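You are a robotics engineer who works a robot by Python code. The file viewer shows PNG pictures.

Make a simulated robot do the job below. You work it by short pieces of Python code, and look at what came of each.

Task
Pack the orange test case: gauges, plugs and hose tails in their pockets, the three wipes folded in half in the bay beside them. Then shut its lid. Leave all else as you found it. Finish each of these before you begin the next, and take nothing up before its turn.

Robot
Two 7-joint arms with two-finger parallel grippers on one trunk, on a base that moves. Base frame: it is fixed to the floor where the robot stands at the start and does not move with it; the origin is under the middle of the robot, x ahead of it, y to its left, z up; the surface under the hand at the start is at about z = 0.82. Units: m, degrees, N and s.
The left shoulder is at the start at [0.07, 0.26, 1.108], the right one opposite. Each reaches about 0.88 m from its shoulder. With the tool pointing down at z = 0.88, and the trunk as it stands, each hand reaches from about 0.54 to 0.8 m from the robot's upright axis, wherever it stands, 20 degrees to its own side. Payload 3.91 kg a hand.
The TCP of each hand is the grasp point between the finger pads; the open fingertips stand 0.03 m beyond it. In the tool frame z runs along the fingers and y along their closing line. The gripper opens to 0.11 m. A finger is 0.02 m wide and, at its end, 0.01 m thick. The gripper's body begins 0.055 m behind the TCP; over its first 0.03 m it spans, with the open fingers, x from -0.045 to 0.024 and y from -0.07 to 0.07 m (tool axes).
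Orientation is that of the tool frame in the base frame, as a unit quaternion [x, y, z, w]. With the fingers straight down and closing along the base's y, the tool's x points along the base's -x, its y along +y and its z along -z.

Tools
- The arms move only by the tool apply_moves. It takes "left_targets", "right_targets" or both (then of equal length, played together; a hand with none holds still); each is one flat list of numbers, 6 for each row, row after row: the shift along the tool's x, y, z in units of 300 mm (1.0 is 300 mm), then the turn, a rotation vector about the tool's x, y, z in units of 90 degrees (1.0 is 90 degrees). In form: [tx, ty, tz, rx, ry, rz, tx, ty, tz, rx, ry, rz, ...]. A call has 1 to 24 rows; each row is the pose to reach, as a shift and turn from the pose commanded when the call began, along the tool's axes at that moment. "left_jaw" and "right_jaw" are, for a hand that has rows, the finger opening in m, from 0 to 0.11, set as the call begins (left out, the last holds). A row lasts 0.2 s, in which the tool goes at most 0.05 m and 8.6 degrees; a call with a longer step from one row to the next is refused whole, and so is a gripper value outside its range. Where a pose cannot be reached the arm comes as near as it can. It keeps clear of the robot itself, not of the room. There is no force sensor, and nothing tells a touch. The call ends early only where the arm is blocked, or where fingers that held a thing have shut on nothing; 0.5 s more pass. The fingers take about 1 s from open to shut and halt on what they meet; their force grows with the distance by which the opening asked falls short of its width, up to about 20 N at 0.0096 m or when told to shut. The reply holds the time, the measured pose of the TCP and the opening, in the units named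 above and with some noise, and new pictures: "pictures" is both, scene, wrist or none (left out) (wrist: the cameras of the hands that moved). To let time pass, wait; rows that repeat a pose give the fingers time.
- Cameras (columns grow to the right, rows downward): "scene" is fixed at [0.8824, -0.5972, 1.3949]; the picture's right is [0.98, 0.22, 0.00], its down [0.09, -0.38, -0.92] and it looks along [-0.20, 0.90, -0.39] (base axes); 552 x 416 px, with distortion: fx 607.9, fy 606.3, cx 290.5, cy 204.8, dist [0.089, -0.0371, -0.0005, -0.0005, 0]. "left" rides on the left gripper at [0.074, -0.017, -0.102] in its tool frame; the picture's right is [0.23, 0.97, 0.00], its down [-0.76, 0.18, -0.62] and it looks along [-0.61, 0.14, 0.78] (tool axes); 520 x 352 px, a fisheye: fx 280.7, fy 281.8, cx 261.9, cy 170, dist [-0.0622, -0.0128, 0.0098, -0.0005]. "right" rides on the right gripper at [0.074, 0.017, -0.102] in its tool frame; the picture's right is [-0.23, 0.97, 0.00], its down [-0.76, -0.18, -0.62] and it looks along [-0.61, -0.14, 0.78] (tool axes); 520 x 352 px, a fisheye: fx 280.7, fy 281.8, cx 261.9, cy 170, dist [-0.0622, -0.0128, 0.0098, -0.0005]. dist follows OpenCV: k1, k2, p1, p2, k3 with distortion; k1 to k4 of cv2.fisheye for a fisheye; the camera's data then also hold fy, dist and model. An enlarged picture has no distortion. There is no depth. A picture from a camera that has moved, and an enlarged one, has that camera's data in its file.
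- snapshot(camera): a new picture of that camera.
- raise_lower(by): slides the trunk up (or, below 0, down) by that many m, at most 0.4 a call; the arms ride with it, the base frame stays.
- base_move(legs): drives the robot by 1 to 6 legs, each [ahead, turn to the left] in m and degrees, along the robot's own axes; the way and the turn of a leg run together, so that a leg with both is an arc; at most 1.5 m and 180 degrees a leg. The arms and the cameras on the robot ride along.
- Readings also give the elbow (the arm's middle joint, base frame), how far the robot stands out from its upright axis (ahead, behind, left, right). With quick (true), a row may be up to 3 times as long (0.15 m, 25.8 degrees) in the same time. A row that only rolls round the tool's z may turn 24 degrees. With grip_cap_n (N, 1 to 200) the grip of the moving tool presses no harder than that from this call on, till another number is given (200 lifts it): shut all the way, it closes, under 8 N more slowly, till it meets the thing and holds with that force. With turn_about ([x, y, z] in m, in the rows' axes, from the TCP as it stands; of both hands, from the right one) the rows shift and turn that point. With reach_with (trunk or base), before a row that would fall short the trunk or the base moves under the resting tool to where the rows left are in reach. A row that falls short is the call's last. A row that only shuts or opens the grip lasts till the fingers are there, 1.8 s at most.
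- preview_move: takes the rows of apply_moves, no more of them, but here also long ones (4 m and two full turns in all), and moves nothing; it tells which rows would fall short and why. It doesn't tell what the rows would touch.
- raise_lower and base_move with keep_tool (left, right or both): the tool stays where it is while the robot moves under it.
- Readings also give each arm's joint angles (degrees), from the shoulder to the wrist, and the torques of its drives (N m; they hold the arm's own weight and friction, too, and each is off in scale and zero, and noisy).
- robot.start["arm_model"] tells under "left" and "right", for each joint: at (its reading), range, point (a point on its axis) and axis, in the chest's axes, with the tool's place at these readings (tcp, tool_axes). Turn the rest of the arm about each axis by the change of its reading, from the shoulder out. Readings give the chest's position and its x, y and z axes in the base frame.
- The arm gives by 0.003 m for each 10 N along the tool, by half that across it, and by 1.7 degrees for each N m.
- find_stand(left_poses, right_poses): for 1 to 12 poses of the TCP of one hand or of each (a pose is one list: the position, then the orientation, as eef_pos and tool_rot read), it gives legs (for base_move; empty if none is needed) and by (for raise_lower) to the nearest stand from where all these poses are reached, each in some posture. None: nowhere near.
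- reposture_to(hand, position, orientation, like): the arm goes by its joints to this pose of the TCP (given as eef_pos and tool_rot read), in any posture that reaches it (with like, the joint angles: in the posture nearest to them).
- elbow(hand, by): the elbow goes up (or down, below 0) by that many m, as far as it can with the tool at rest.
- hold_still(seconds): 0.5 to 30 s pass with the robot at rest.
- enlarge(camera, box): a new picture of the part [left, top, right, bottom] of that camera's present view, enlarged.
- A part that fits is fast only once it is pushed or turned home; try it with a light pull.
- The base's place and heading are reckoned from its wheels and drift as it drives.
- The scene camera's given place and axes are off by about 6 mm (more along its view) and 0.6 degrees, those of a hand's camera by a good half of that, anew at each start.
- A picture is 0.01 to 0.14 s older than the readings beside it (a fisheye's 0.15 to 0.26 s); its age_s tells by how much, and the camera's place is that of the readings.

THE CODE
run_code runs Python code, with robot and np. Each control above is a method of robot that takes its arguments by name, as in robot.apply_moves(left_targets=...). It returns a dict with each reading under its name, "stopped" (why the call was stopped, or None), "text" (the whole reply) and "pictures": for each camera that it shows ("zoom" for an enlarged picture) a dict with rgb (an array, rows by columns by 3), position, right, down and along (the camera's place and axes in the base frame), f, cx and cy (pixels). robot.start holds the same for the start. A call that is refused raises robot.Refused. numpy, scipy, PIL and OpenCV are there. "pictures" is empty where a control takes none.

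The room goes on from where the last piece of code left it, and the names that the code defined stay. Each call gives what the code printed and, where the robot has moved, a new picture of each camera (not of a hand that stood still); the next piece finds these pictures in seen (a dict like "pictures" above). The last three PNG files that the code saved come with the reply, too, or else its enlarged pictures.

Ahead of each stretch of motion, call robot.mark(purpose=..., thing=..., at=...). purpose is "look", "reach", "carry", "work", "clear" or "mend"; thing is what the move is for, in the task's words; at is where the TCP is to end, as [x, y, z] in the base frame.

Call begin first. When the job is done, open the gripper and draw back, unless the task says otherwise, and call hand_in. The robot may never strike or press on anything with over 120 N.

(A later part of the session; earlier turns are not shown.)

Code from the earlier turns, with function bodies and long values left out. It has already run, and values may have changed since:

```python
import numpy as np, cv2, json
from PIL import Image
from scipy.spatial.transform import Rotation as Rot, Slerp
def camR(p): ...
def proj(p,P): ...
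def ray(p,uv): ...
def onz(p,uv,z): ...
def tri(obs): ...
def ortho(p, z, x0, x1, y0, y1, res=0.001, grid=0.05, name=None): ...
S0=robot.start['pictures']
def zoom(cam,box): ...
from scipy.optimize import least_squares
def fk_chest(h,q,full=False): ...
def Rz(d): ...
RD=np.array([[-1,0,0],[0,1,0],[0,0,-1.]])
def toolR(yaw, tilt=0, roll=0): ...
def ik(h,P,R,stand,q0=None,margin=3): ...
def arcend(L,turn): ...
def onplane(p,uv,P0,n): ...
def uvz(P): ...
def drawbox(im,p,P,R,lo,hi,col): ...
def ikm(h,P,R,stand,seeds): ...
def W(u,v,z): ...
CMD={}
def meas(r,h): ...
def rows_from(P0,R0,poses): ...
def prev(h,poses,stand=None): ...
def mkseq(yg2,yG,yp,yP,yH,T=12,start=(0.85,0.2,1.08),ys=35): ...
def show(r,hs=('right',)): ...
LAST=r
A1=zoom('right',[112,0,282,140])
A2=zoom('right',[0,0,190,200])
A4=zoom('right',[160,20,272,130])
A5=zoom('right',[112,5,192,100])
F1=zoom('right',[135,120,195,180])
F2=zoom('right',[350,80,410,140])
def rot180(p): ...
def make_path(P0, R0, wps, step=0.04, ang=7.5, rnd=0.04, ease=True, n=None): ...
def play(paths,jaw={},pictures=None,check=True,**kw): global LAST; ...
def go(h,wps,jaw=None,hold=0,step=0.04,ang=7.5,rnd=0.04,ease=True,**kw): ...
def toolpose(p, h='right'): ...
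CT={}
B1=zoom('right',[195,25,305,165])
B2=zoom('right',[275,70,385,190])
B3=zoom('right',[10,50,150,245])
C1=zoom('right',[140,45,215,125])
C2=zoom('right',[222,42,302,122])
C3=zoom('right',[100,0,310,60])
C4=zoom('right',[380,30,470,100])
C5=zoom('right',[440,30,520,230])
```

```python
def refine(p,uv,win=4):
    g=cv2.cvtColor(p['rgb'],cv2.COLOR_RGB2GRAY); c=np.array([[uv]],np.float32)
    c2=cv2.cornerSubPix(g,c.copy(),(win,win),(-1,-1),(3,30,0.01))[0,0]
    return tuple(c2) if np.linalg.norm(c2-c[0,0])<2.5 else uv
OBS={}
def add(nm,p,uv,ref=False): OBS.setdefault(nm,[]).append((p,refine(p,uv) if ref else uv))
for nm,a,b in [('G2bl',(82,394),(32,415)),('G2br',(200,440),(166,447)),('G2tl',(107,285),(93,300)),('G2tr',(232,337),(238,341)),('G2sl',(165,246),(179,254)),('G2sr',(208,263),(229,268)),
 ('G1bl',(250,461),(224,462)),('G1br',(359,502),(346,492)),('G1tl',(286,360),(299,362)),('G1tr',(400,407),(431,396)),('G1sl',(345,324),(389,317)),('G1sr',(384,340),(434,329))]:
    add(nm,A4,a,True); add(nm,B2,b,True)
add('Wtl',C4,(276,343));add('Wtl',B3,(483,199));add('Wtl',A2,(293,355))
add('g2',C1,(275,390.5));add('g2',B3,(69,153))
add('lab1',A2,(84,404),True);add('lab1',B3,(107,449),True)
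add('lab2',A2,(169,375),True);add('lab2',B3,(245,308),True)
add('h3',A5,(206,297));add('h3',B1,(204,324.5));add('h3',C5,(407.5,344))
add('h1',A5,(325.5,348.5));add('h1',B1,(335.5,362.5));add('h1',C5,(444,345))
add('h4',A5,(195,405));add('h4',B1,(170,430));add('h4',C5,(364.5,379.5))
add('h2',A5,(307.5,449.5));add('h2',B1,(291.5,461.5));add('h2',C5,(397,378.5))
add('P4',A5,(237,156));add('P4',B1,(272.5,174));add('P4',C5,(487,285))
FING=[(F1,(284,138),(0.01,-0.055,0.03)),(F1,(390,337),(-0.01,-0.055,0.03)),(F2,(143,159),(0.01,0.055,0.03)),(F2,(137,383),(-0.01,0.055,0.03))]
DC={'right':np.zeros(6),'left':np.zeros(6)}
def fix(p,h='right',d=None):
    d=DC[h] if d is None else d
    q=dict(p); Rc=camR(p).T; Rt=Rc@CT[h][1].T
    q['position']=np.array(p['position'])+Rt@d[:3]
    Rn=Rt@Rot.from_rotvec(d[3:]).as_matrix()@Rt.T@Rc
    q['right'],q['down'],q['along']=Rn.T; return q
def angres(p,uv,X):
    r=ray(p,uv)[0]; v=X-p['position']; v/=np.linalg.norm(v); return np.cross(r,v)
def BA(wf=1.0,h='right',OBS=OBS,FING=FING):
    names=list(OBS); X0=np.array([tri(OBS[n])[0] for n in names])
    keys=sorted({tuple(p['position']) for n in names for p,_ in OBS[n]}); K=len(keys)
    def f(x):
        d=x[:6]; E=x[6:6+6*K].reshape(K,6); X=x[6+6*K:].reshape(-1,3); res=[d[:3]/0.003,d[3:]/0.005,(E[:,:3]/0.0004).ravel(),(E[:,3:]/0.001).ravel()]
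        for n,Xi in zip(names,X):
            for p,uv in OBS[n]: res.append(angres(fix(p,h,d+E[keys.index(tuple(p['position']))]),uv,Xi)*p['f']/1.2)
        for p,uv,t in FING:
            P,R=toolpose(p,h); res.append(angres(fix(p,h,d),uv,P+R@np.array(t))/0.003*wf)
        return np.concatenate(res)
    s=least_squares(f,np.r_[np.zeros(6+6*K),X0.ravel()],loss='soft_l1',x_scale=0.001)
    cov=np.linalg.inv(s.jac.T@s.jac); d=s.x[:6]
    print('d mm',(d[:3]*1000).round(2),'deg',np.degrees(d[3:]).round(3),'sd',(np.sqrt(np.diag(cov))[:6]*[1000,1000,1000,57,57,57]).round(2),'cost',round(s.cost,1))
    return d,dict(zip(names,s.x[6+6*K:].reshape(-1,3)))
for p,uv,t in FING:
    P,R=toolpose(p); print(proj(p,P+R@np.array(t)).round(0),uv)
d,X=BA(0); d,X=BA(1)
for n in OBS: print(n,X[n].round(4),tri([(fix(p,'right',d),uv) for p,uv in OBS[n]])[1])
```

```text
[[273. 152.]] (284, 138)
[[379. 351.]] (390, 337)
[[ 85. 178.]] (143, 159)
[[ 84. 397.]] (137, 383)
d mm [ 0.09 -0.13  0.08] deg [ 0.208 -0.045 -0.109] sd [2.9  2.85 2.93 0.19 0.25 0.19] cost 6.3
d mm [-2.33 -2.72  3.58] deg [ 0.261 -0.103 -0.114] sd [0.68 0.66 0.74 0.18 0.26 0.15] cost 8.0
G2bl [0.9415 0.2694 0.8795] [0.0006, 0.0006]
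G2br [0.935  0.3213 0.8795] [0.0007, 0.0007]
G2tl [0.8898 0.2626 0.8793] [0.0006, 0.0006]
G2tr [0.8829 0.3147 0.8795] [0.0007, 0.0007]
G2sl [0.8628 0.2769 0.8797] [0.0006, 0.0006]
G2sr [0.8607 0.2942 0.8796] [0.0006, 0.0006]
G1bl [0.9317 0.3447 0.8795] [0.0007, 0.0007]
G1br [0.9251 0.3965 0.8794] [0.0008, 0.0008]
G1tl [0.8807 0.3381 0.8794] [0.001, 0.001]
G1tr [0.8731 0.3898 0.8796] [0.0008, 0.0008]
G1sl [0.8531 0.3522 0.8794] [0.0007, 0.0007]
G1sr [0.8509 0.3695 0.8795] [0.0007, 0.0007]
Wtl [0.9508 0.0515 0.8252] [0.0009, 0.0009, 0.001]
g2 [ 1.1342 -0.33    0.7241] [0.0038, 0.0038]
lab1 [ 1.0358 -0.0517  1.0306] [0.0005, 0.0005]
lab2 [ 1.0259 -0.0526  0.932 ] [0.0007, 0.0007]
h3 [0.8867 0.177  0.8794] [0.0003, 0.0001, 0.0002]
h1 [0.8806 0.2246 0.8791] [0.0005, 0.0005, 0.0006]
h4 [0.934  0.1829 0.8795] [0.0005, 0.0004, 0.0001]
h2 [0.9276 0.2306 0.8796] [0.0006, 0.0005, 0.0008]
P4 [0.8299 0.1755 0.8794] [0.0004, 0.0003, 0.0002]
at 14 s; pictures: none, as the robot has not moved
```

```python
del OBS['g2']
add('g1',C2,(259,374.5));add('g1',B3,(69,153))
d,X=BA(1); DC['right']=d
print(X['g1'],tri([(fix(p),uv) for p,uv in OBS['g1']]))
zg=X['g1'][2]
def fitcircle(P):
    A=np.c_[2*P[:,:2],np.ones(len(P))]; b=(P[:,:2]**2).sum(1); s=np.linalg.lstsq(A,b,rcond=None)[0]
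    r=np.sqrt(s[2]+s[0]**2+s[1]**2); return s[:2],r,np.std(np.linalg.norm(P[:,:2]-s[:2],axis=1))
def dial(p,z):
    g=p['rgb'].min(2); m=(g>170).astype(np.uint8); m=cv2.morphologyEx(m,cv2.MORPH_CLOSE,np.ones((9,9),np.uint8))
    cs,_=cv2.findContours(m,cv2.RETR_EXTERNAL,cv2.CHAIN_APPROX_NONE); c=max(cs,key=cv2.contourArea)[:,0]
    return fitcircle(onz(fix(p),c,z))
print('g2',dial(C1,zg),'g1',dial(C2,zg))
for nm,p,c,t30,blk in [('g2',C1,(275,390.5),(259,460),[(277,257),(343,279),(353,236),(287,210)]),('g1',C2,(259,374.5),(274,458),[(204,236),(273,225),(266,169),(194,180)])]:
    P=onz(fix(p),[c,t30],zg); dd=P[0]-P[1]; print(nm,P[0].round(4),'stem bearing',np.degrees(np.arctan2(dd[1],dd[0]))%360)
    B=onz(fix(p),blk,zg-0.008); print(B.round(4),np.degrees(np.arctan2(*(B[3]+B[2]-B[0]-B[1])[1::-1]))%360,np.degrees(np.arctan2(*(B[1]+B[2]-B[0]-B[3])[1::-1]))%360+90)
print('outer',[np.linalg.norm(np.diff(onz(fix(p),uv,zg-0.002),axis=0)) for p,uv in [(C2,[(132,345),(384,352)])]])
for g in('G1','G2'):
    c=np.mean([X[g+k] for k in('bl','br','tl','tr')],0); dd=X[g+'br']+X[g+'tr']-X[g+'bl']-X[g+'tl']; e=X[g+'bl']+X[g+'br']-X[g+'tl']-X[g+'tr']
    print(g,c.round(4),np.linalg.norm(dd)/2,np.linalg.norm(e)/2,np.degrees(np.arctan2(e[1],e[0])),np.degrees(np.arctan2(dd[1],dd[0]))-90,'slot w',np.linalg.norm(X[g+'sl']-X[g+'sr']))
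print('table back edge',onz(fix(C2),[(0,462),(519,461)],0.821),onz(fix(C1),[(70,457)],0.821))
print('pocket depth',tri([(fix(B2),(43,393)),(fix(A4),(91,381))]),tri([(fix(B2),(161,421)),(fix(A4),(201,425))]))
```

```text
d mm [-2.45 -2.69  3.5 ] deg [ 0.286 -0.046 -0.14 ] sd [0.66 0.66 0.73 0.18 0.25 0.14] cost 4.3
[ 1.02422971 -0.20005223  0.84661971] (array([ 1.02415466, -0.19993079,  0.84701979]), [0.0002, 0.0002])
g2 (array([ 1.04104781, -0.30220383]), np.float64(0.02191672051519383), np.float64(8.518970626982772e-05)) g1 (array([ 1.02418687, -0.20017136]), np.float64(0.021934634758826347), np.float64(7.641141351580178e-05))
g2 [ 1.0412 -0.3022  0.8466] stem bearing 165.15595732127272
[[ 1.0134 -0.3007  0.8386]
 [ 1.0168 -0.2876  0.8386]
 [ 1.0065 -0.285   0.8386]
 [ 1.0024 -0.2978  0.8386]] 165.64817725071902 164.07161673850788
g1 [ 1.0243 -0.2     0.8466] stem bearing 197.84966066693738
[[ 1.0006 -0.214   0.8386]
 [ 0.9966 -0.2015  0.8386]
 [ 0.9858 -0.2046  0.8386]
 [ 0.9897 -0.2173  0.8386]] 196.57309023972516 197.3428257551264
outer [np.float64(0.04967236309140848)]
G1 [0.9025 0.3671 0.8793] 0.05228354867164668 0.05195789450639626 7.396570285583944 7.828430272869454 slot w 0.017455760292019513
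G2 [0.9122 0.2918 0.8794] 0.05239042662129428 0.052260639520787355 7.380312936966432 7.331566081616614 slot w 0.017431300834874732
table back edge [[ 1.0727452  -0.2504162   0.821     ]
 [ 1.0575777  -0.13255368  0.821     ]] [[ 1.0870691  -0.35947975  0.821     ]]
pocket depth (array([0.93400497, 0.27027118, 0.87644528]), [0.0009, 0.0009]) (array([0.93117554, 0.3187561 , 0.87074667]), [0.0008, 0.0008])
at 14 s; pictures: none, as the robot has not moved
```

```python
ZF=0.8794
ang=np.radians(7.5); U=np.array([np.cos(ang),np.sin(ang),0]); V=np.array([-np.sin(ang),np.cos(ang),0])
def depth(p,top,bot,z=ZF):
    q=fix(p); T_=onz(q,[top],z)[0]; r=ray(q,bot)[0]; o=q['position']; t=((T_-o)[:2]@r[:2])/(r[:2]@r[:2]); return round(z-(o+t*r)[2],4)
print('gauge pocket depth',depth(B2,(166,447),(161,421)),depth(B2,(346,492),(337,466)),depth(A4,(200,440),(201,426)))
print('plug pocket depth',depth(B1,(272,226),(272,207)),'tails',depth(B1,(204,344),(204,323)),depth(B1,(170,454),(171,432)),depth(B1,(292,488),(291,467)))
X1,e=tri([(fix(A5),(143,3)),(fix(B1),(184,17))]); print('foam front right corner',X1,e)
X2,e=tri([(fix(A5),(121,441)),(fix(B1),(79,473))]); print('foam back right corner',X2,e)
X3,e=tri([(fix(A1),(512,276)),(fix(A1),(512,276))]) if False else (onz(fix(A1),[(511,276),(405,475)],ZF),0); print('foam left corners',X3)
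C0=np.array([0.768,0.401,0])
print(uvz(X1),uvz(X2),uvz(X3),uvz(np.array([[0.9025,0.3671,0],[0.9122,0.2918,0]])))
for z in (0.885,0.888,0.891): print(z,'rim A',uvz(onz(fix(A4),[(519,238),(390,517)],z)).tolist(),'rim B',uvz(onz(fix(B2),[(487,389),(364,517)],z)).tolist())
im=ortho(fix(A4),ZF,0.76,0.98,0.19,0.43,res=0.0004,grid=0.02); im2=ortho(fix(B2),ZF,0.76,0.98,0.19,0.43,res=0.0004,grid=0.02)
Image.fromarray(np.hstack([im,im2])).save('a.png')
```

```text
gauge pocket depth 0.0135 0.0135 0.0119
plug pocket depth 0.0136 tails 0.0135 0.0135 0.013
foam front right corner [0.80141291 0.13625852 0.88107348] [0.0008, 0.0008]
foam back right corner [0.9660871  0.15876363 0.88287246] [0.0006, 0.0006]
foam left corners [[0.77086577 0.39376869 0.8794    ]
 [0.93682649 0.40644704 0.8794    ]]
[[-0.001 -0.267  0.881]] [[ 0.165 -0.266  0.883]] [[ 0.002 -0.008  0.879]
 [ 0.168 -0.017  0.879]] [[ 0.129 -0.051  0.   ]
 [ 0.129 -0.127  0.   ]]
0.885 rim A [[0.016, -0.01, 0.885], [0.152, -0.009, 0.885]] rim B [[0.09, -0.014, 0.885], [0.16, -0.015, 0.885]]
0.888 rim A [[0.015, -0.01, 0.888], [0.151, -0.01, 0.888]] rim B [[0.089, -0.017, 0.888], [0.157, -0.018, 0.888]]
0.891 rim A [[0.014, -0.011, 0.891], [0.149, -0.01, 0.891]] rim B [[0.087, -0.02, 0.891], [0.154, -0.021, 0.891]]
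at 14 s; pictures: a.png
```

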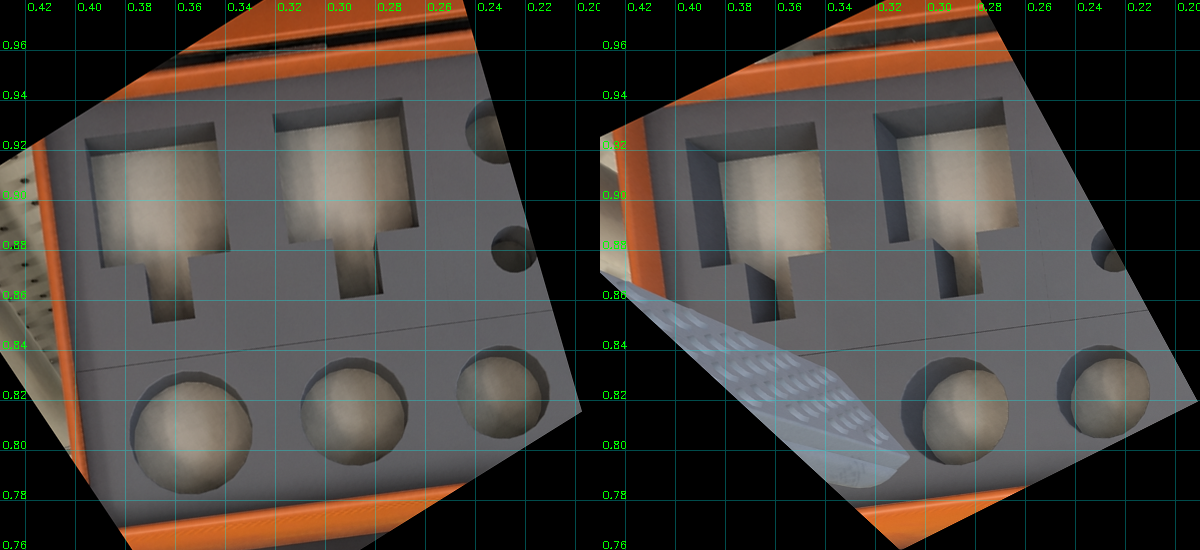

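```python
print('table right edge',uvz(onz(fix(C3),[(0,62),(175,478)],0.821)))
for z in (0.85,0.87,0.89): print(z,'ledge',uvz(onz(fix(C3),[(78,388),(130,498)],z)).tolist(),'rim',uvz(onz(fix(C3),[(0,285),(38,375)],z)).tolist(),uvz(onz(fix(A2),[(0,232),(0,330)],z)).tolist())
def tcp_for_tip(tip,R): return np.array(tip,float)-R[:,2]*0.03
Rg2=toolR(15,12); g2=np.array([1.0411,-0.3022,0.8361]); Pg2=tcp_for_tip(g2,Rg2); print(Pg2,uvz(g2))
robot.mark(purpose='reach',thing='gauge',at=Pg2.tolist())
r=go('right',[(Pg2+[-0.012,0.004,0.085],Rg2),(Pg2+[0,0,0.04],Rg2)],jaw=0.066)
D1=zoom('right',[200,70,330,200]); Image.fromarray(D1['rgb']).save('a.png')
```

```text
table right edge [[ 0.013 -0.797  0.821]
 [ 0.216 -0.797  0.821]]
0.85 ledge [[0.133, -0.813, 0.85], [0.209, -0.816, 0.85]] rim [[0.082, -0.824, 0.85], [0.125, -0.83, 0.85]] [[0.122, -0.717, 0.85], [0.289, -0.81, 0.85]]
0.87 ledge [[0.122, -0.8, 0.87], [0.192, -0.803, 0.87]] rim [[0.075, -0.81, 0.87], [0.115, -0.816, 0.87]] [[0.113, -0.688, 0.87], [0.273, -0.777, 0.87]]
0.89 ledge [[0.111, -0.788, 0.89], [0.175, -0.79, 0.89]] rim [[0.068, -0.797, 0.89], [0.105, -0.802, 0.89]] [[0.104, -0.66, 0.89], [0.256, -0.745, 0.89]]
[ 1.03507518 -0.30381435  0.86544443] [[ 0.179 -0.733  0.836]]
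right t 15.5 pos [ 1.0349 -0.3044  0.9047] err mm [-0.2 -0.6 -0.7] deg [ 0.38  0.24 -0.16] w 0.0658 q [61, 80, -122, 61, -19, 15, 118] stop None
at 16 s; pictures: scene, right, a.png
```

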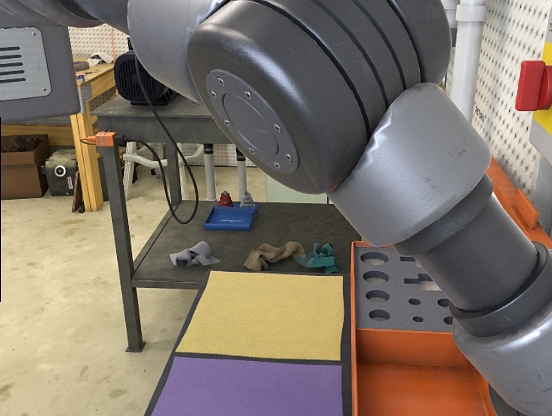

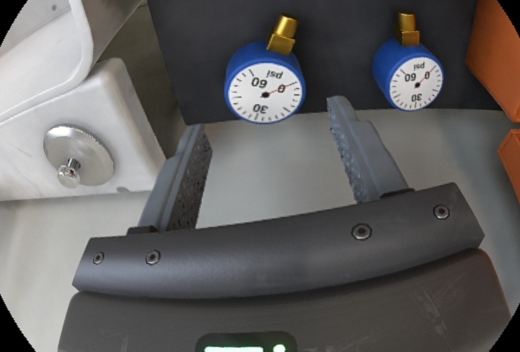

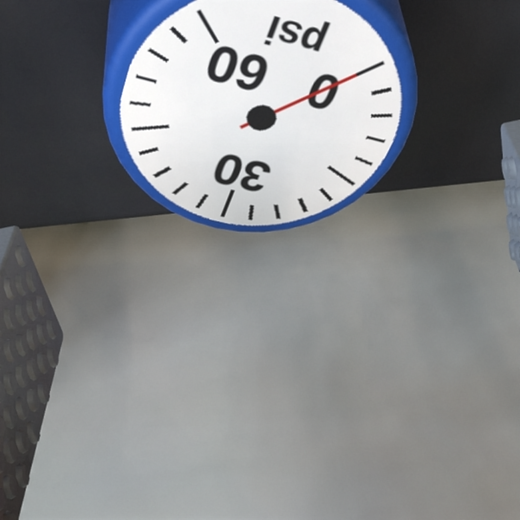

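```python
D2=zoom('right',[370,10,450,120]); D3=zoom('right',[215,10,315,130]); F3=zoom('right',[170,112,225,167]); F4=zoom('right',[308,88,363,143])
def blob(p,uv,r=25):
    u,v=int(uv[0]),int(uv[1]); g=p['rgb'][v-r:v+r+1,u-r:u+r+1].astype(int); m=(g.max(2)<80).astype(np.uint8)
    m=cv2.morphologyEx(m,cv2.MORPH_OPEN,np.ones((5,5),np.uint8)); n,l,st_,c=cv2.connectedComponentsWithStats(m)
    i=1+np.argmin(np.linalg.norm(c[1:]-r,axis=1)); return (c[i][0]+u-r,c[i][1]+v-r)
g2t=np.array([1.0411,-0.3022,0.8466])
for nm,p,Pp in [('g2',C1,g2t),('g2',D3,g2t),('g1',D2,X['g1'])]:
    uv=proj(fix(p),Pp)[0]; b=blob(p,uv); print(nm,uv.round(1),np.round(b,1)); add(nm,p,b)
Image.fromarray(np.hstack([F3['rgb'],F4['rgb']])).save('a.png')
for p,t in [(F3,(0.01,-0.033,0.03)),(F3,(-0.01,-0.033,0.03)),(F4,(0.01,0.033,0.03)),(F4,(-0.01,0.033,0.03))]:
    P,R=toolpose(p); print(proj(fix(p),P+R@np.array(t)).round(0))
d,X=BA(1); print(X['g2'],X['g1'],tri([(fix(p,'right',d),uv) for p,uv in OBS['g2']]))
```

```text
g2 [274.8 390. ] [275.4 390.5]
g2 [257.5 394.2] [260.  390.2]
g1 [215.7 391.6] [217.8 389.2]
[[301. 147.]]
[[390. 362.]]
[[184. 140.]]
[[204. 384.]]
d mm [-2.61 -2.71  3.39] deg [ 0.27   0.027 -0.129] sd [0.58 0.6  0.7  0.16 0.2  0.14] cost 4.5
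[ 1.03980626 -0.30193867  0.84756181] [ 1.02357551 -0.20013462  0.84691805] (array([ 1.04027439, -0.30196804,  0.84701837]), [0.0002, 0.0002])
at 16 s; pictures: a.png
```

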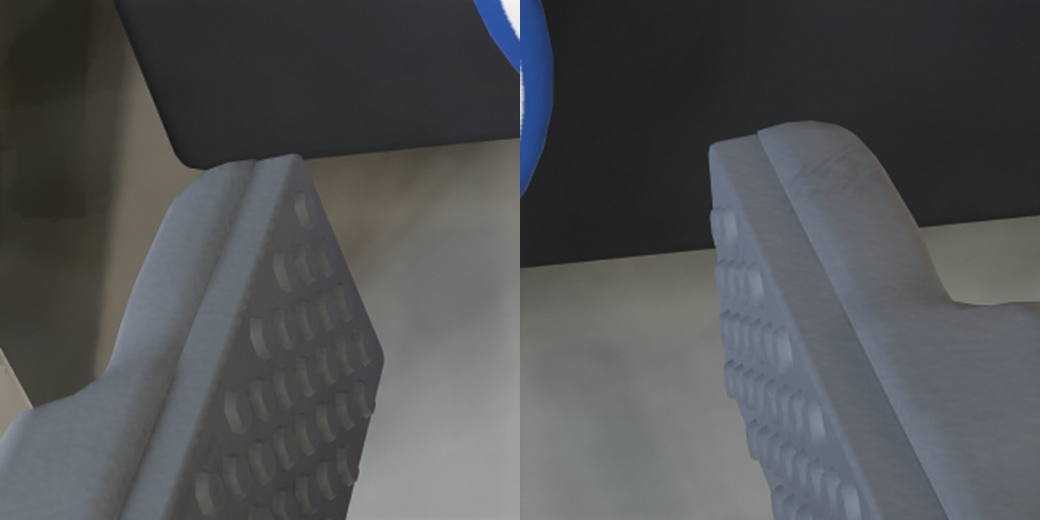

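```python
FING+=[(F3,(300,152),(0.01,-0.033,0.03)),(F3,(386,360),(-0.01,-0.033,0.03)),(F4,(188,144),(0.01,0.033,0.03)),(F4,(207,385),(-0.01,0.033,0.03))]
d,X=BA(1); DC['right']=d
def sync(h='right'):
    p=robot.snapshot(camera=h)['pictures'][h]; P,R=toolpose(p,h); u_,_,vt=np.linalg.svd(R); CMD[h]=(P,u_@vt); return p
p=sync(); print(CMD['right'][0],LAST['right_eef_pos'])
g2=onz(fix(D3),[OBS['g2'][1][1]],0.847)[0]; print(g2)
Pg2=tcp_for_tip([g2[0],g2[1],0.847-0.0105],Rg2)
robot.mark(purpose='reach',thing='gauge',at=Pg2.tolist())
r=go('right',[(Pg2,Rg2)],step=0.02)
r=play({'right':[CMD['right']]},{'right':0.0})
E1=zoom('right',[205,105,325,225]); Image.fromarray(E1['rgb']).save('a.png')
```

```text
d mm [-2.64 -2.72  3.67] deg [ 0.271  0.02  -0.137] sd [0.53 0.55 0.6  0.16 0.2  0.13] cost 5.4
[ 1.03473444 -0.3043901   0.90404041] [1.0349, -0.3044, 0.9047]
[ 1.03996704 -0.30189121  0.847     ]
right t 16.7 pos [ 1.0342 -0.3034  0.8661] err mm [0.3 0.1 0.3] deg [-0.2   0.16 -0.11] w 0.0658 q [52, 74, -122, 55, -12, 17, 123] stop None
right t 17.8 pos [ 1.0342 -0.3037  0.8659] err mm [ 0.3 -0.2  0.1] deg [-0.13  0.17  0.36] w 0.0484 q [52, 74, -122, 54, -12, 17, 122] stop None
at 18 s; pictures: scene, right, a.png
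```

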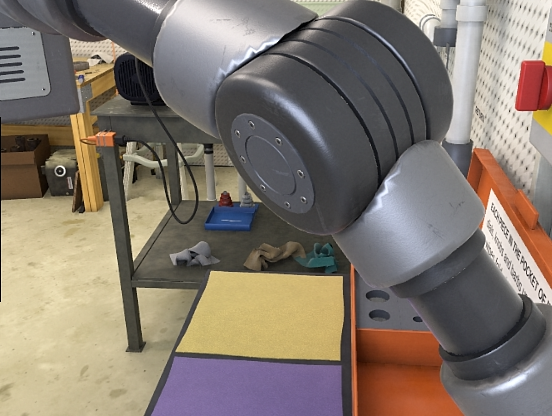

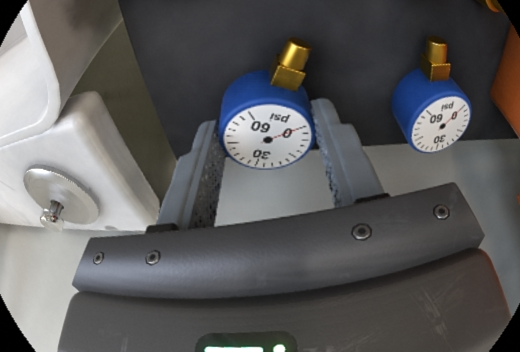

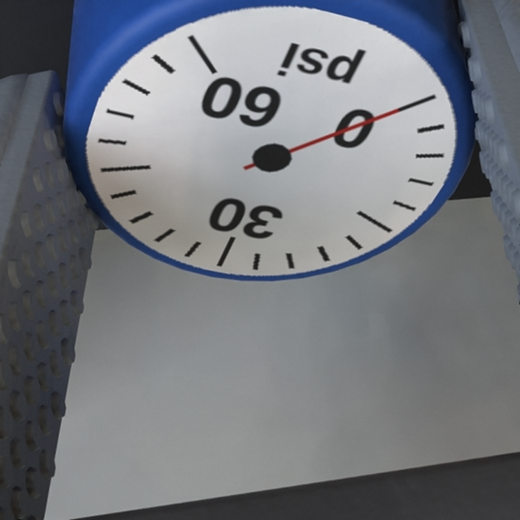

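```python
E2=zoom('right',[210,28,325,175])
def held_gauge(p,zt,guess):
    q=fix(p); c=blob(p,proj(q,guess)[0]); Pc=onz(q,[c],zt)[0]
    # heading from the dial's print: rotate-match against the first rectified dial
    def rect(q,Pc):
        return cv2.cvtColor(ortho(q,zt,Pc[0]-.02,Pc[0]+.02+1e-6,Pc[1]-.02,Pc[1]+.02+1e-6,res=0.0002,grid=0),cv2.COLOR_RGB2GRAY)[:200,:200]
    return Pc,rect(q,Pc)
Pc,rr=held_gauge(E2,0.847,g2); print(Pc)
def polar(im): 
    a=cv2.warpPolar(im.astype(np.float32),(100,1440),(100,100),100,cv2.WARP_POLAR_LINEAR+cv2.INTER_LINEAR)[:,25:95]; return a-cv2.GaussianBlur(a,(1,121),0)
def dial_turn(a,b):
    A,B=polar(a),polar(b); c=np.fft.ifft(np.fft.fft(B,axis=0)*np.conj(np.fft.fft(A,axis=0)),axis=0).real.sum(1); k=np.argmax(c); return -(((k/4)+180)%360-180)
P1,ref1=held_gauge(C2,0.847,X['g1']); P2,ref2=held_gauge(C1,0.847,g2)
print('g1->g2 turn',dial_turn(ref1,ref2),'moved by grip',dial_turn(ref2,rr))
bear=165.1+dial_turn(ref2,rr)
P,R=toolpose(E2); HG=(R.T@(Pc-P),R.T@Rz(bear)); print(HG[0],bear)
def gauge_tcp(c,ztop):
    Rt=Rz(187.5)@HG[1].T; return np.array([c[0],c[1],ztop])-Rt@HG[0],Rt
G1=np.mean([X['G1'+k] for k in('bl','br','tl','tr')],0); G2=np.mean([X['G2'+k] for k in('bl','br','tl','tr')],0); print(G1,G2)
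Pt,Rt=gauge_tcp(G1,G1[2]+0.0135)
def armpts(r,h='right'):
    P,R,pts=fk_chest(h,r[h+'_joint angles'],True); A=np.array(r['chest axes']).T; return np.array(pts)@A.T+r['chest position']
print(uvz(armpts(LAST)[3:]))
robot.mark(purpose='carry',thing='gauge',at=Pt.tolist())
P0=CMD['right'][0]
r=go('right',[(P0+[-0.005,0,0.075],Rg2),(W(0.09,-0.56,0.975),toolR(21,12)),(W(0.06,-0.35,0.98),toolR(29,12)),(Pt+[-0.012,-0.03,0.06],Rt),(Pt+[0,0,0.03],Rt)],rnd=0.05)
print(uvz(armpts(LAST)[3:]))
```

```text
[ 1.03945223 -0.30230772  0.847     ]
g1->g2 turn -33.5 moved by grip -0.25
[-1.65114468e-03 -5.30780314e-05  1.87892468e-02] 164.85
[0.90235708 0.3669832  0.87889163] [0.91198502 0.29168865 0.87903041]
[[-0.036 -0.685  1.306]
 [ 0.103 -0.723  1.122]
 [ 0.133 -0.739  1.052]
 [ 0.144 -0.737  0.998]]
right t 22.4 pos [0.897  0.3638 0.9383] err mm [-1.   0.1 -2.1] deg [-0.26 -0.06 -0.11] w 0.0484 q [76, 13, -108, 48, -58, -6, 135] stop None
[[-0.004 -0.278  1.296]
 [ 0.082 -0.082  1.202]
 [ 0.089 -0.072  1.125]
 [ 0.099 -0.067  1.071]]
at 22 s; pictures: scene, right, 118_zoom.png
```

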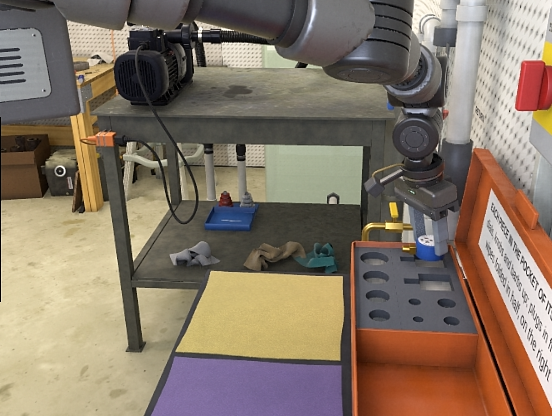

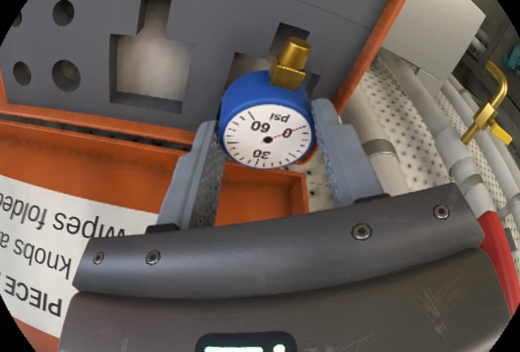

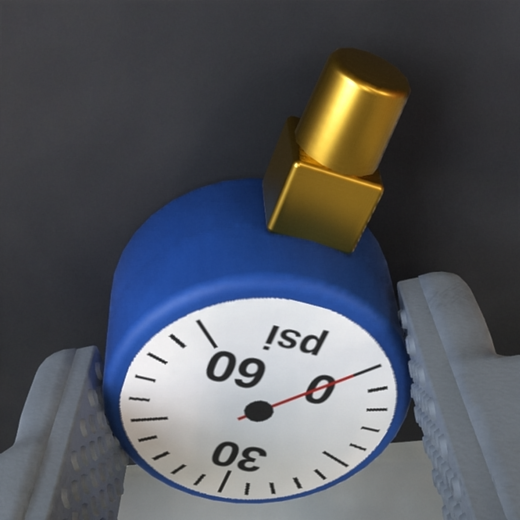

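```python
E3=zoom('right',[210,28,325,175]); E4=zoom('right',[100,0,200,120]); E5=zoom('right',[220,15,320,100]); E6=zoom('right',[0,5,100,105])
print(blob(E2,(258,411)),blob(E3,(258,411)))
def overlay(p,pts,col=(0,255,0),im=None,closed=True,h='right'):
    im=p['rgb'].copy() if im is None else im
    uv=proj(fix(p,h) if h else p,pts); cv2.polylines(im,[np.round(uv*16).astype(np.int32)],closed,col,1,cv2.LINE_AA,4); return im
ims=[]
for p in (E3,E4,E5):
    im=None
    for g in('G1','G2'):
        im=overlay(p,[X[g+k] for k in('bl','br','tr','tl')],im=im); im=overlay(p,[X[g+k] for k in('sl','sr')],im=im)
    ims.append(im)
Image.fromarray(np.hstack(ims[:2])).save('a.png'); Image.fromarray(np.hstack([ims[2],E6['rgb']])).save('b.png')
```

```text
(np.float64(258.23112128146454), np.float64(410.75057208237985)) (np.float64(258.2903981264637), np.float64(410.58313817330213))
at 22 s; pictures: a.png, b.png
```

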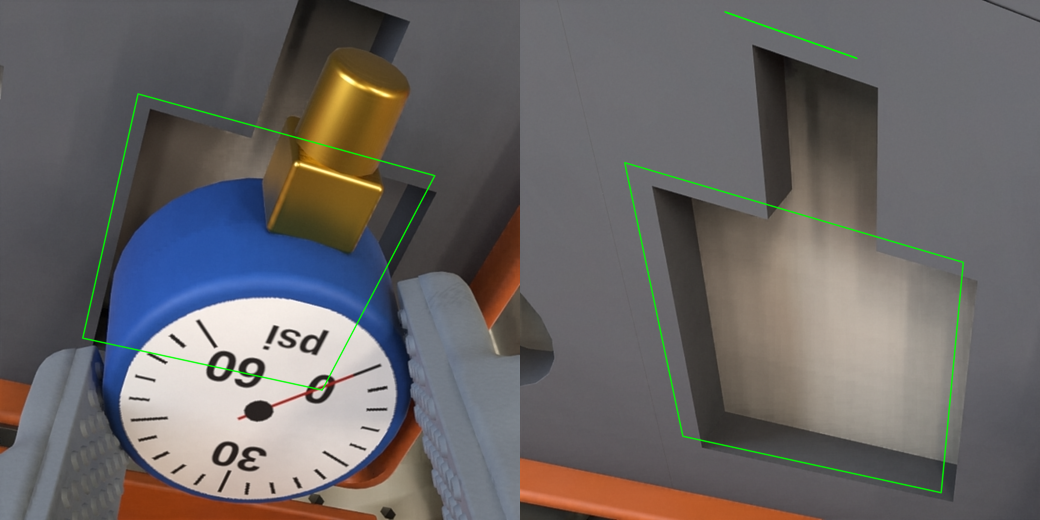

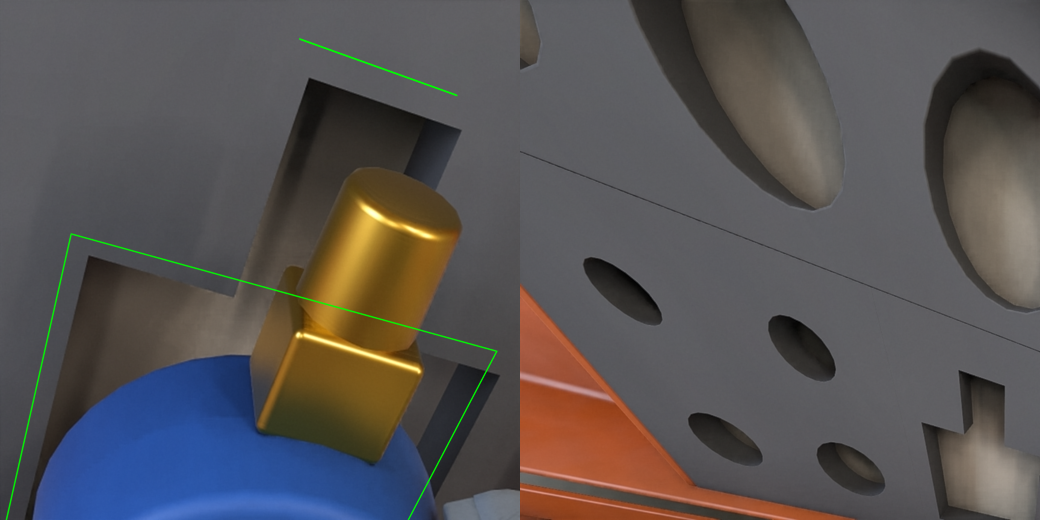

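```python
loc={}
for nm,p,uv in [('G2tl',E4,(132,186)),('G2tr',E4,(458,281)),('G2bl',E4,(182,448)),('G2br',E4,(433,502)),('G2sl',E4,(232,45)),('G2sr',E4,(358,88)),('G1tl',E5,(89,256)),('G1tr',E5,(499,375)),('G1sl',E5,(309,78)),('G1sr',E5,(462,130))]:
    add(nm,p,uv,True); loc[nm]=OBS[nm][-1]; print(nm,(onz(fix(p),[loc[nm][1]],X[nm][2])[0]-X[nm]).round(4))
Xold=dict(X)
d,X=BA(1)
for n in OBS: print(n,X[n].round(4),tri([(fix(p,'right',d),uv) for p,uv in OBS[n]])[1])
print(LAST['chest position'],LAST['robot x, y, heading'],LAST['chest axes'],toolpose(E4)[0],LAST['right_eef_pos'])
```

```text
G2tl [0.002  0.0037 0.    ]
G2tr [0.0021 0.003  0.    ]
G2bl [0.0015 0.0035 0.    ]
G2br [0.0016 0.003  0.    ]
G2sl [0.0024 0.0035 0.    ]
G2sr [0.0024 0.0033 0.    ]
G1tl [0.0015 0.0026 0.    ]
G1tr [0.0025 0.0022 0.    ]
G1sl [0.0027 0.0026 0.    ]
G1sr [0.0026 0.0024 0.    ]
d mm [-2.15 -2.43  3.99] deg [ 0.354 -0.216 -0.065] sd [0.55 0.43 0.6  0.13 0.21 0.11] cost 15.2
G2bl [0.9443 0.2707 0.8767] [0.0013, 0.0003, 0.0016]
G2br [0.9377 0.323  0.8767] [0.0009, 0.0008, 0.0017]
G2tl [0.8922 0.2639 0.8762] [0.0014, 0.0001, 0.0015]
G2tr [0.8852 0.3164 0.8768] [0.0011, 0.0006, 0.0017]
G2sl [0.8651 0.2784 0.8766] [0.0015, 0.0002, 0.0016]
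G2sr [0.8629 0.2958 0.8766] [0.0014, 0.0003, 0.0016]
G1bl [0.9343 0.3464 0.8772] [0.0007, 0.0007]
G1br [0.9276 0.3985 0.8772] [0.0008, 0.0008]
G1tl [0.8822 0.3398 0.8768] [0.001, 0.0011, 0.0015]
G1tr [0.8754 0.3918 0.8772] [0.0006, 0.0012, 0.0012]
G1sl [0.8554 0.3541 0.8768] [0.0008, 0.001, 0.0017]
G1sr [0.8531 0.3714 0.8769] [0.0006, 0.001, 0.0015]
Wtl [0.9515 0.0513 0.8244] [0.0009, 0.001, 0.0009]
lab1 [ 1.0376 -0.0529  1.0301] [0.0005, 0.0005]
lab2 [ 1.0294 -0.0546  0.9299] [0.0007, 0.0007]
h3 [0.8888 0.1774 0.8767] [0.0002, 0.0001, 0.0003]
h1 [0.8827 0.2254 0.8765] [0.0003, 0.0004, 0.0006]
h4 [0.9365 0.1834 0.877 ] [0.0004, 0.0003, 0.0002]
h2 [0.93   0.2315 0.8771] [0.0006, 0.0004, 0.0008]
P4 [0.8316 0.1761 0.8764] [0.0003, 0.0002, 0.0002]
g1 [ 1.024  -0.2003  0.847 ] [0.0004, 0.0002, 0.0005]
g2 [ 1.0397 -0.302   0.8482] [0.0005, 0.0005]
[0.2729, 0.0431, 1.3961] [0.2726, 0.0432, 44.7] [[0.7091, 0.7051, -0.0004], [-0.7051, 0.7091, 0.0001], [0.0004, 0.0002, 1.0]] [0.89685834 0.36392991 0.93759485] [0.897, 0.3638, 0.9383]
at 22 s; pictures: none, as the robot has not moved
```

```python
DC['right']=d
def dial2(p,z,thr=150):
    g=p['rgb'][:,:,0]; b=p['rgb'].astype(int); m=((b.min(2)>95)&(b[:,:,0]-b[:,:,2]>-25)&(b[:,:,0]>125)).astype(np.uint8); m=cv2.morphologyEx(m,cv2.MORPH_CLOSE,np.ones((9,9),np.uint8))
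    cs,_=cv2.findContours(m,cv2.RETR_EXTERNAL,cv2.CHAIN_APPROX_NONE); c=max(cs,key=cv2.contourArea); c=cv2.convexHull(c)[:,0]
    return fitcircle(onz(fix(p),c,z))
for z in (0.846,0.847,0.848): print(z,[np.round(dial2(p,z)[1]*2,5) for p in (C1,D3,E2)],dial2(E2,z))
for z in (0.876,0.877,0.878):
    L={n:onz(fix(p),[uv],z)[0] for n,(p,uv) in loc.items()}
    print(z,'G2 w',np.linalg.norm(L['G2tl']-L['G2tr']).round(5),np.linalg.norm(L['G2bl']-L['G2br']).round(5),'len',np.linalg.norm(L['G2tl']-L['G2bl']).round(5),np.linalg.norm(L['G2tr']-L['G2br']).round(5),'G1 w',np.linalg.norm(L['G1tl']-L['G1tr']).round(5),'pitch',np.linalg.norm(L['G1sl']-L['G2sl']).round(5),
      'far',[np.linalg.norm(onz(fix(OBS['G1sl'][i][0]),[OBS['G1sl'][i][1]],z)-onz(fix(OBS['G2sl'][i][0]),[OBS['G2sl'][i][1]],z)).round(5) for i in (0,1)])
```

```text
0.846 [np.float64(0.04389), np.float64(0.0743), np.float64(0.05531)] (array([ 1.04799693, -0.30310451]), np.float64(0.027655380490862178), np.float64(0.0016945719468515496))
0.847 [np.float64(0.04372), np.float64(0.07377), np.float64(0.05476)] (array([ 1.04694815, -0.30320607]), np.float64(0.027379228410807234), np.float64(0.0016776508429073877))
0.848 [np.float64(0.04356), np.float64(0.07323), np.float64(0.05421)] (array([ 1.04589937, -0.30330764]), np.float64(0.027103076330766567), np.float64(0.0016607297389628767))
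0.876 G2 w 0.05284 0.05286 len 0.05295 0.05302 G1 w 0.05289 pitch 0.07647 far [np.float64(0.07653), np.float64(0.07666)]
0.877 G2 w 0.05247 0.05249 len 0.05258 0.05264 G1 w 0.05251 pitch 0.07593 far [np.float64(0.07635), np.float64(0.07637)]
0.878 G2 w 0.0521 0.05212 len 0.05221 0.05227 G1 w 0.05214 pitch 0.0754 far [np.float64(0.07617), np.float64(0.07609)]
at 22 s; pictures: none, as the robot has not moved
```

```python
from scipy.ndimage import map_coordinates, gaussian_filter1d
def circ_fit(p,z,c,r0,chan,sign,dr=0.002,angs=None,h='right',it=2,fixr=None):
    # edge of a level circle: chan(rgb)->scalar, sign=+1 if it rises outward, 0 either
    q=fix(p,h) if h else p; im=chan(p['rgb'].astype(float)); c=np.array(c[:2],float)
    A=np.radians(np.arange(0,360,4) if angs is None else angs)
    for _ in range(it):
        rs=r0+np.linspace(-dr,dr,81); P=np.stack([c[0]+np.cos(A)[:,None]*rs,c[1]+np.sin(A)[:,None]*rs,np.full((len(A),len(rs)),z)],-1)
        uv=proj(q,P.reshape(-1,3)); pr=map_coordinates(im,[uv[:,1],uv[:,0]],order=1,cval=np.nan).reshape(len(A),-1)
        ok=~np.isnan(pr).any(1); g=gaussian_filter1d(np.nan_to_num(pr),1.5,axis=1,order=1); g=np.abs(g) if sign==0 else g*sign
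        k=g[:,3:-3].argmax(1)+3; E=P[np.arange(len(A)),k][ok]
        f=lambda x: (np.linalg.norm(E[:,:2]-x[:2],axis=1)-(x[2] if fixr is None else fixr))/0.00012
        s=least_squares(f,np.r_[c,r0],loss='cauchy',x_scale=1e-3); c=s.x[:2]; r0=s.x[2] if fixr is None else fixr; dr=min(dr,0.0012)
    return c,r0,float((np.abs(s.fun)<2).mean())
red=lambda a:a[:,:,0]
for z in (0.846,0.847,0.848): print(z,[np.round(circ_fit(p,z,onz(fix(p),[blob(p,proj(fix(p),X['g2'])[0])],z)[0],0.0218,red,-1)[1]*2,5) for p in (C1,D3,E2)])
```

```text
0.846 [np.float64(0.0443), np.float64(0.04418), np.float64(0.04385)]
0.847 [np.float64(0.04413), np.float64(0.04386), np.float64(0.04341)]
0.848 [np.float64(0.04397), np.float64(0.04355), np.float64(0.04298)]
at 22 s; pictures: none, as the robot has not moved
```

```python
ZG=0.8445; ZF=0.876
c,r0,q=circ_fit(E2,ZG,onz(fix(E2),[blob(E2,(258,411))],ZG)[0],0.0222,red,-1); print(c,r0,q)
P,R=toolpose(E2); HG=(R.T@(np.r_[c,ZG]-P),R.T@Rz(164.6)); print(HG[0])
L={n:onz(fix(p),[uv],ZF)[0] for n,(p,uv) in loc.items()}
G2=np.mean([L['G2'+k] for k in('bl','br','tl','tr')],0)
off=G2-np.mean([L['G2'+k] for k in('sl','sr','tl','tr')],0); G1=np.mean([L['G1'+k] for k in('sl','sr','tl','tr')],0)+off
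dd=G1-G2; print(G1,G2,np.degrees(np.arctan2(dd[1],dd[0]))-90, np.degrees(np.arctan2(off[1],off[0])))
sync()
Pt,Rt=gauge_tcp(G1,ZF+0.025+0.003); print(Pt,CMD['right'][0])
robot.mark(purpose='carry',thing='gauge',at=(Pt-[0,0,0.015]).tolist())
r=go('right',[(Pt,Rt)],step=0.015)
E7=zoom('right',[205,15,335,175]); Es=zoom('scene',[385,225,470,300])
Image.fromarray(E7['rgb']).save('a.png'); Image.fromarray(Es['rgb']).save('b.png')
```

```text
[ 1.04175192 -0.30201393] 0.02225537074512324 1.0
[-0.00338341 -0.0003703   0.0217089 ]
[0.90625434 0.37040641 0.876     ] [0.91586354 0.29451841 0.876     ] 7.216585743186002 7.196599318897952
[0.89988043 0.36592943 0.92454758] [0.89685834 0.36392991 0.93759485]
right t 23.3 pos [0.8992 0.3654 0.9266] err mm [-0.7 -0.5  2.1] deg [-0.01 -0.24  0.17] w 0.0484 q [75, 11, -108, 44, -56, -4, 133] stop None
at 23 s; pictures: scene, right, a.png, b.png
```

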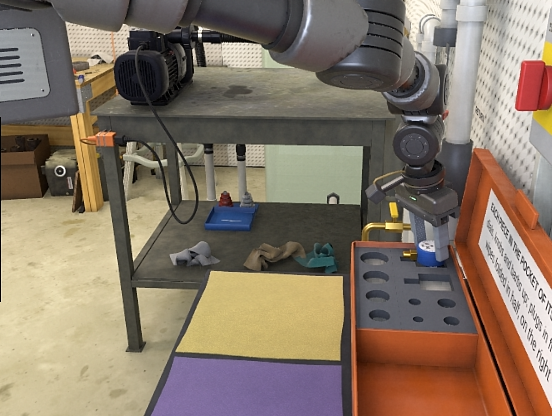

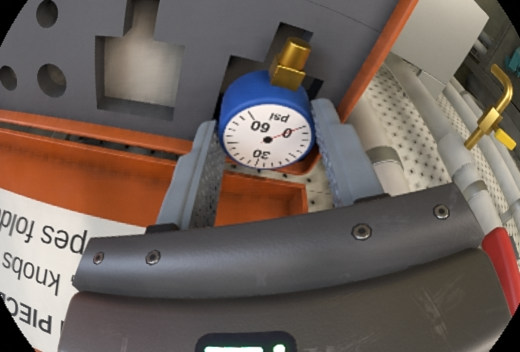

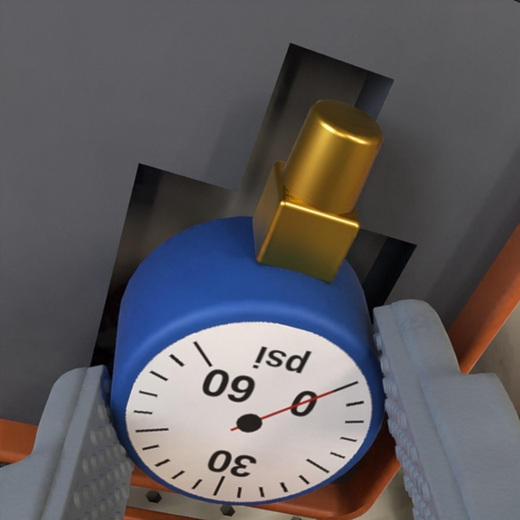

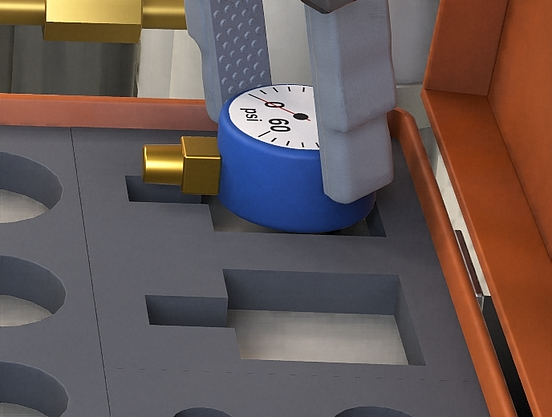

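```python
ang=np.radians(7.25); U=np.array([np.cos(ang),np.sin(ang),0]); V=np.array([-np.sin(ang),np.cos(ang),0])
S_=0.0529/2
def gp(G): return dict(tl=G-U*S_-V*S_,tr=G-U*S_+V*S_,bl=G+U*S_-V*S_,br=G+U*S_+V*S_,sl=G+(L['G2sl']-G2),sr=G+(L['G2sr']-G2))
def shiftfit(p,obs,h=None):
    # small turn of the camera so that known points fall on their pixels
    q0=fix(p,h) if h else p
    def mk(x):
        q=dict(q0); Rn=Rot.from_rotvec(x).as_matrix()@camR(q0).T; q['right'],q['down'],q['along']=Rn.T; return q
    s=least_squares(lambda x: np.r_[(proj(mk(x),[o[1] for o in obs])-np.array([o[0] for o in obs])).ravel(),x*30],np.zeros(3),x_scale=1e-3)
    return mk(s.x),s.fun[:-3].round(1)
a,b=gp(G1),gp(G2)
obs=[(refine(Es,uv),P) for uv,P in [((385,236),a['bl']),((214,232),a['tl']),((126,176),a['sr']),((128,202),a['sl']),((223,269),b['tr']),((399,275),b['br']),((426,366),b['bl']),((239,358),b['tl']),((145,295),b['sr']),((147,324),b['sl'])]]
qs,res=shiftfit(Es,obs); print(res)
for nm,uv in [('tl',(139,164)),('tr',(417,245)),('sl',(290,43)),('sr',(394,80))]: print(nm,((onz(fix(E7),[refine(E7,uv)],ZF)[0]-a[nm])*1000).round(1))
P,R=toolpose(E7); Gc=P+R@HG[0]; print('held centre - pocket',((Gc-G1)*1000).round(1))
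Xd,e=tri([(qs,(301,117)),(fix(E7),blob(E7,(249,422)))]); print('two-view centre - pocket',((Xd-G1)*1000).round(1),e)
def circ(c,r,z,n=60): t=np.linspace(0,2*np.pi,n); return np.stack([c[0]+r*np.cos(t),c[1]+r*np.sin(t),np.full(n,z)],1)
im=overlay(qs,circ(Gc,0.0222,Gc[2]),h=None); im=overlay(qs,circ(Gc,0.0248,Gc[2]-0.023),im=im,h=None); im=overlay(qs,[a[k] for k in('tl','tr','br','bl')],(255,0,0),im=im,h=None)
Image.fromarray(im).resize((1104,834),Image.LANCZOS).save('a.png')
```

```text
[ 2.5 -1.8  0.5 -0.3  0.  -1.7 -0.5 -0.7 -0.2 -0.2  1.9 -1.3  0.9  1.
 -1.1  1.9 -1.8  1.1 -2.3  1.8]
tl [-0.7 -1.7  0. ]
tr [-0.8 -0.7  0. ]
sl [-1.2 -1.5  0. ]
sr [-1.3 -1.2  0. ]
held centre - pocket [-0.8 -0.4 29.4]
two-view centre - pocket [ 1.3  0.7 26.4] [0.0005, 0.0005]
at 23 s; pictures: a.png
```

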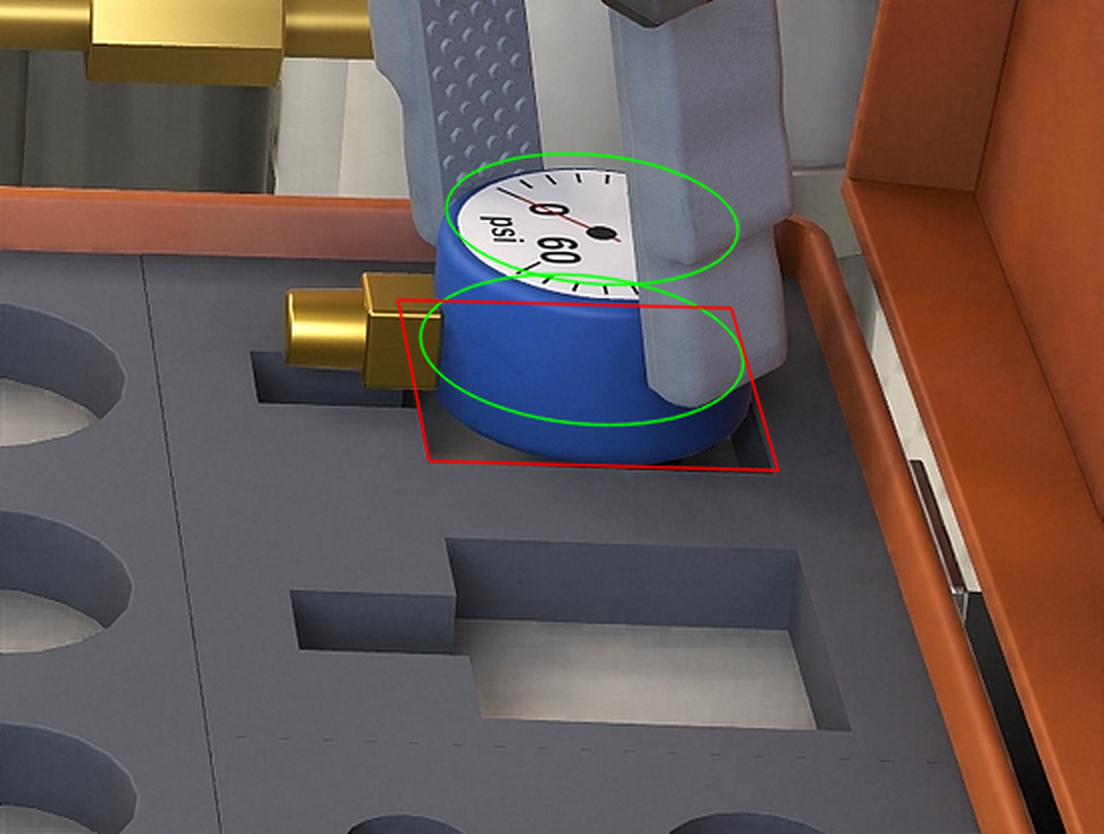

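```python
def transfit(p,obs,h='right',prior=0.004):
    q0=fix(p,h)
    def mk(x): q=dict(q0); q['position']=q0['position']+x; return q
    s=least_squares(lambda x: np.r_[(proj(mk(x),[o[1] for o in obs])-np.array([o[0] for o in obs])).ravel(),x/prior],np.zeros(3),x_scale=1e-3)
    return mk(s.x),s.x,s.fun[:-3].round(1)
E8=zoom('right',[85,0,200,125])
obs=[(refine(E7,uv),a[nm]) for nm,uv in [('tl',(139,164)),('tr',(417,245)),('sl',(290,43)),('sr',(394,80))]]
qw,tx,res=transfit(E7,obs); print(tx*1000,res)
Xd,e=tri([(qs,(300.5,116.5)),(qw,blob(E7,(249,422)))]); print('two-view centre - pocket',((Xd-G1)*1000).round(1),e)
print('model',((Gc+tx-G1)*1000).round(1))
im=overlay(qs,circ(Xd,0.0222,Xd[2]),h=None); im=overlay(qs,circ(Xd,0.0248,Xd[2]-0.025),im=im,h=None)
im2=overlay(qw,circ(Xd,0.0222,Xd[2]),h=None); im2=overlay(qw,circ(Xd,0.0248,Xd[2]-0.025),im=im2,h=None);im2=overlay(qw,[a[k] for k in('tl','tr','br','bl')],(255,0,0),im=im2,h=None)
Image.fromarray(im[40:280,100:420]).resize((960,720),Image.LANCZOS).save('a.png'); Image.fromarray(im2).save('b.png')
```

```text
[ 1.86052492  2.06666602 -2.29708072] [-0.2 -0.  -0.2 -0.3  0.3  0.2  0.2  0. ]
two-view centre - pocket [ 1.3  1.7 26.2] [0.0006, 0.0006]
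model [ 1.1  1.7 27.1]
at 23 s; pictures: a.png, b.png
```

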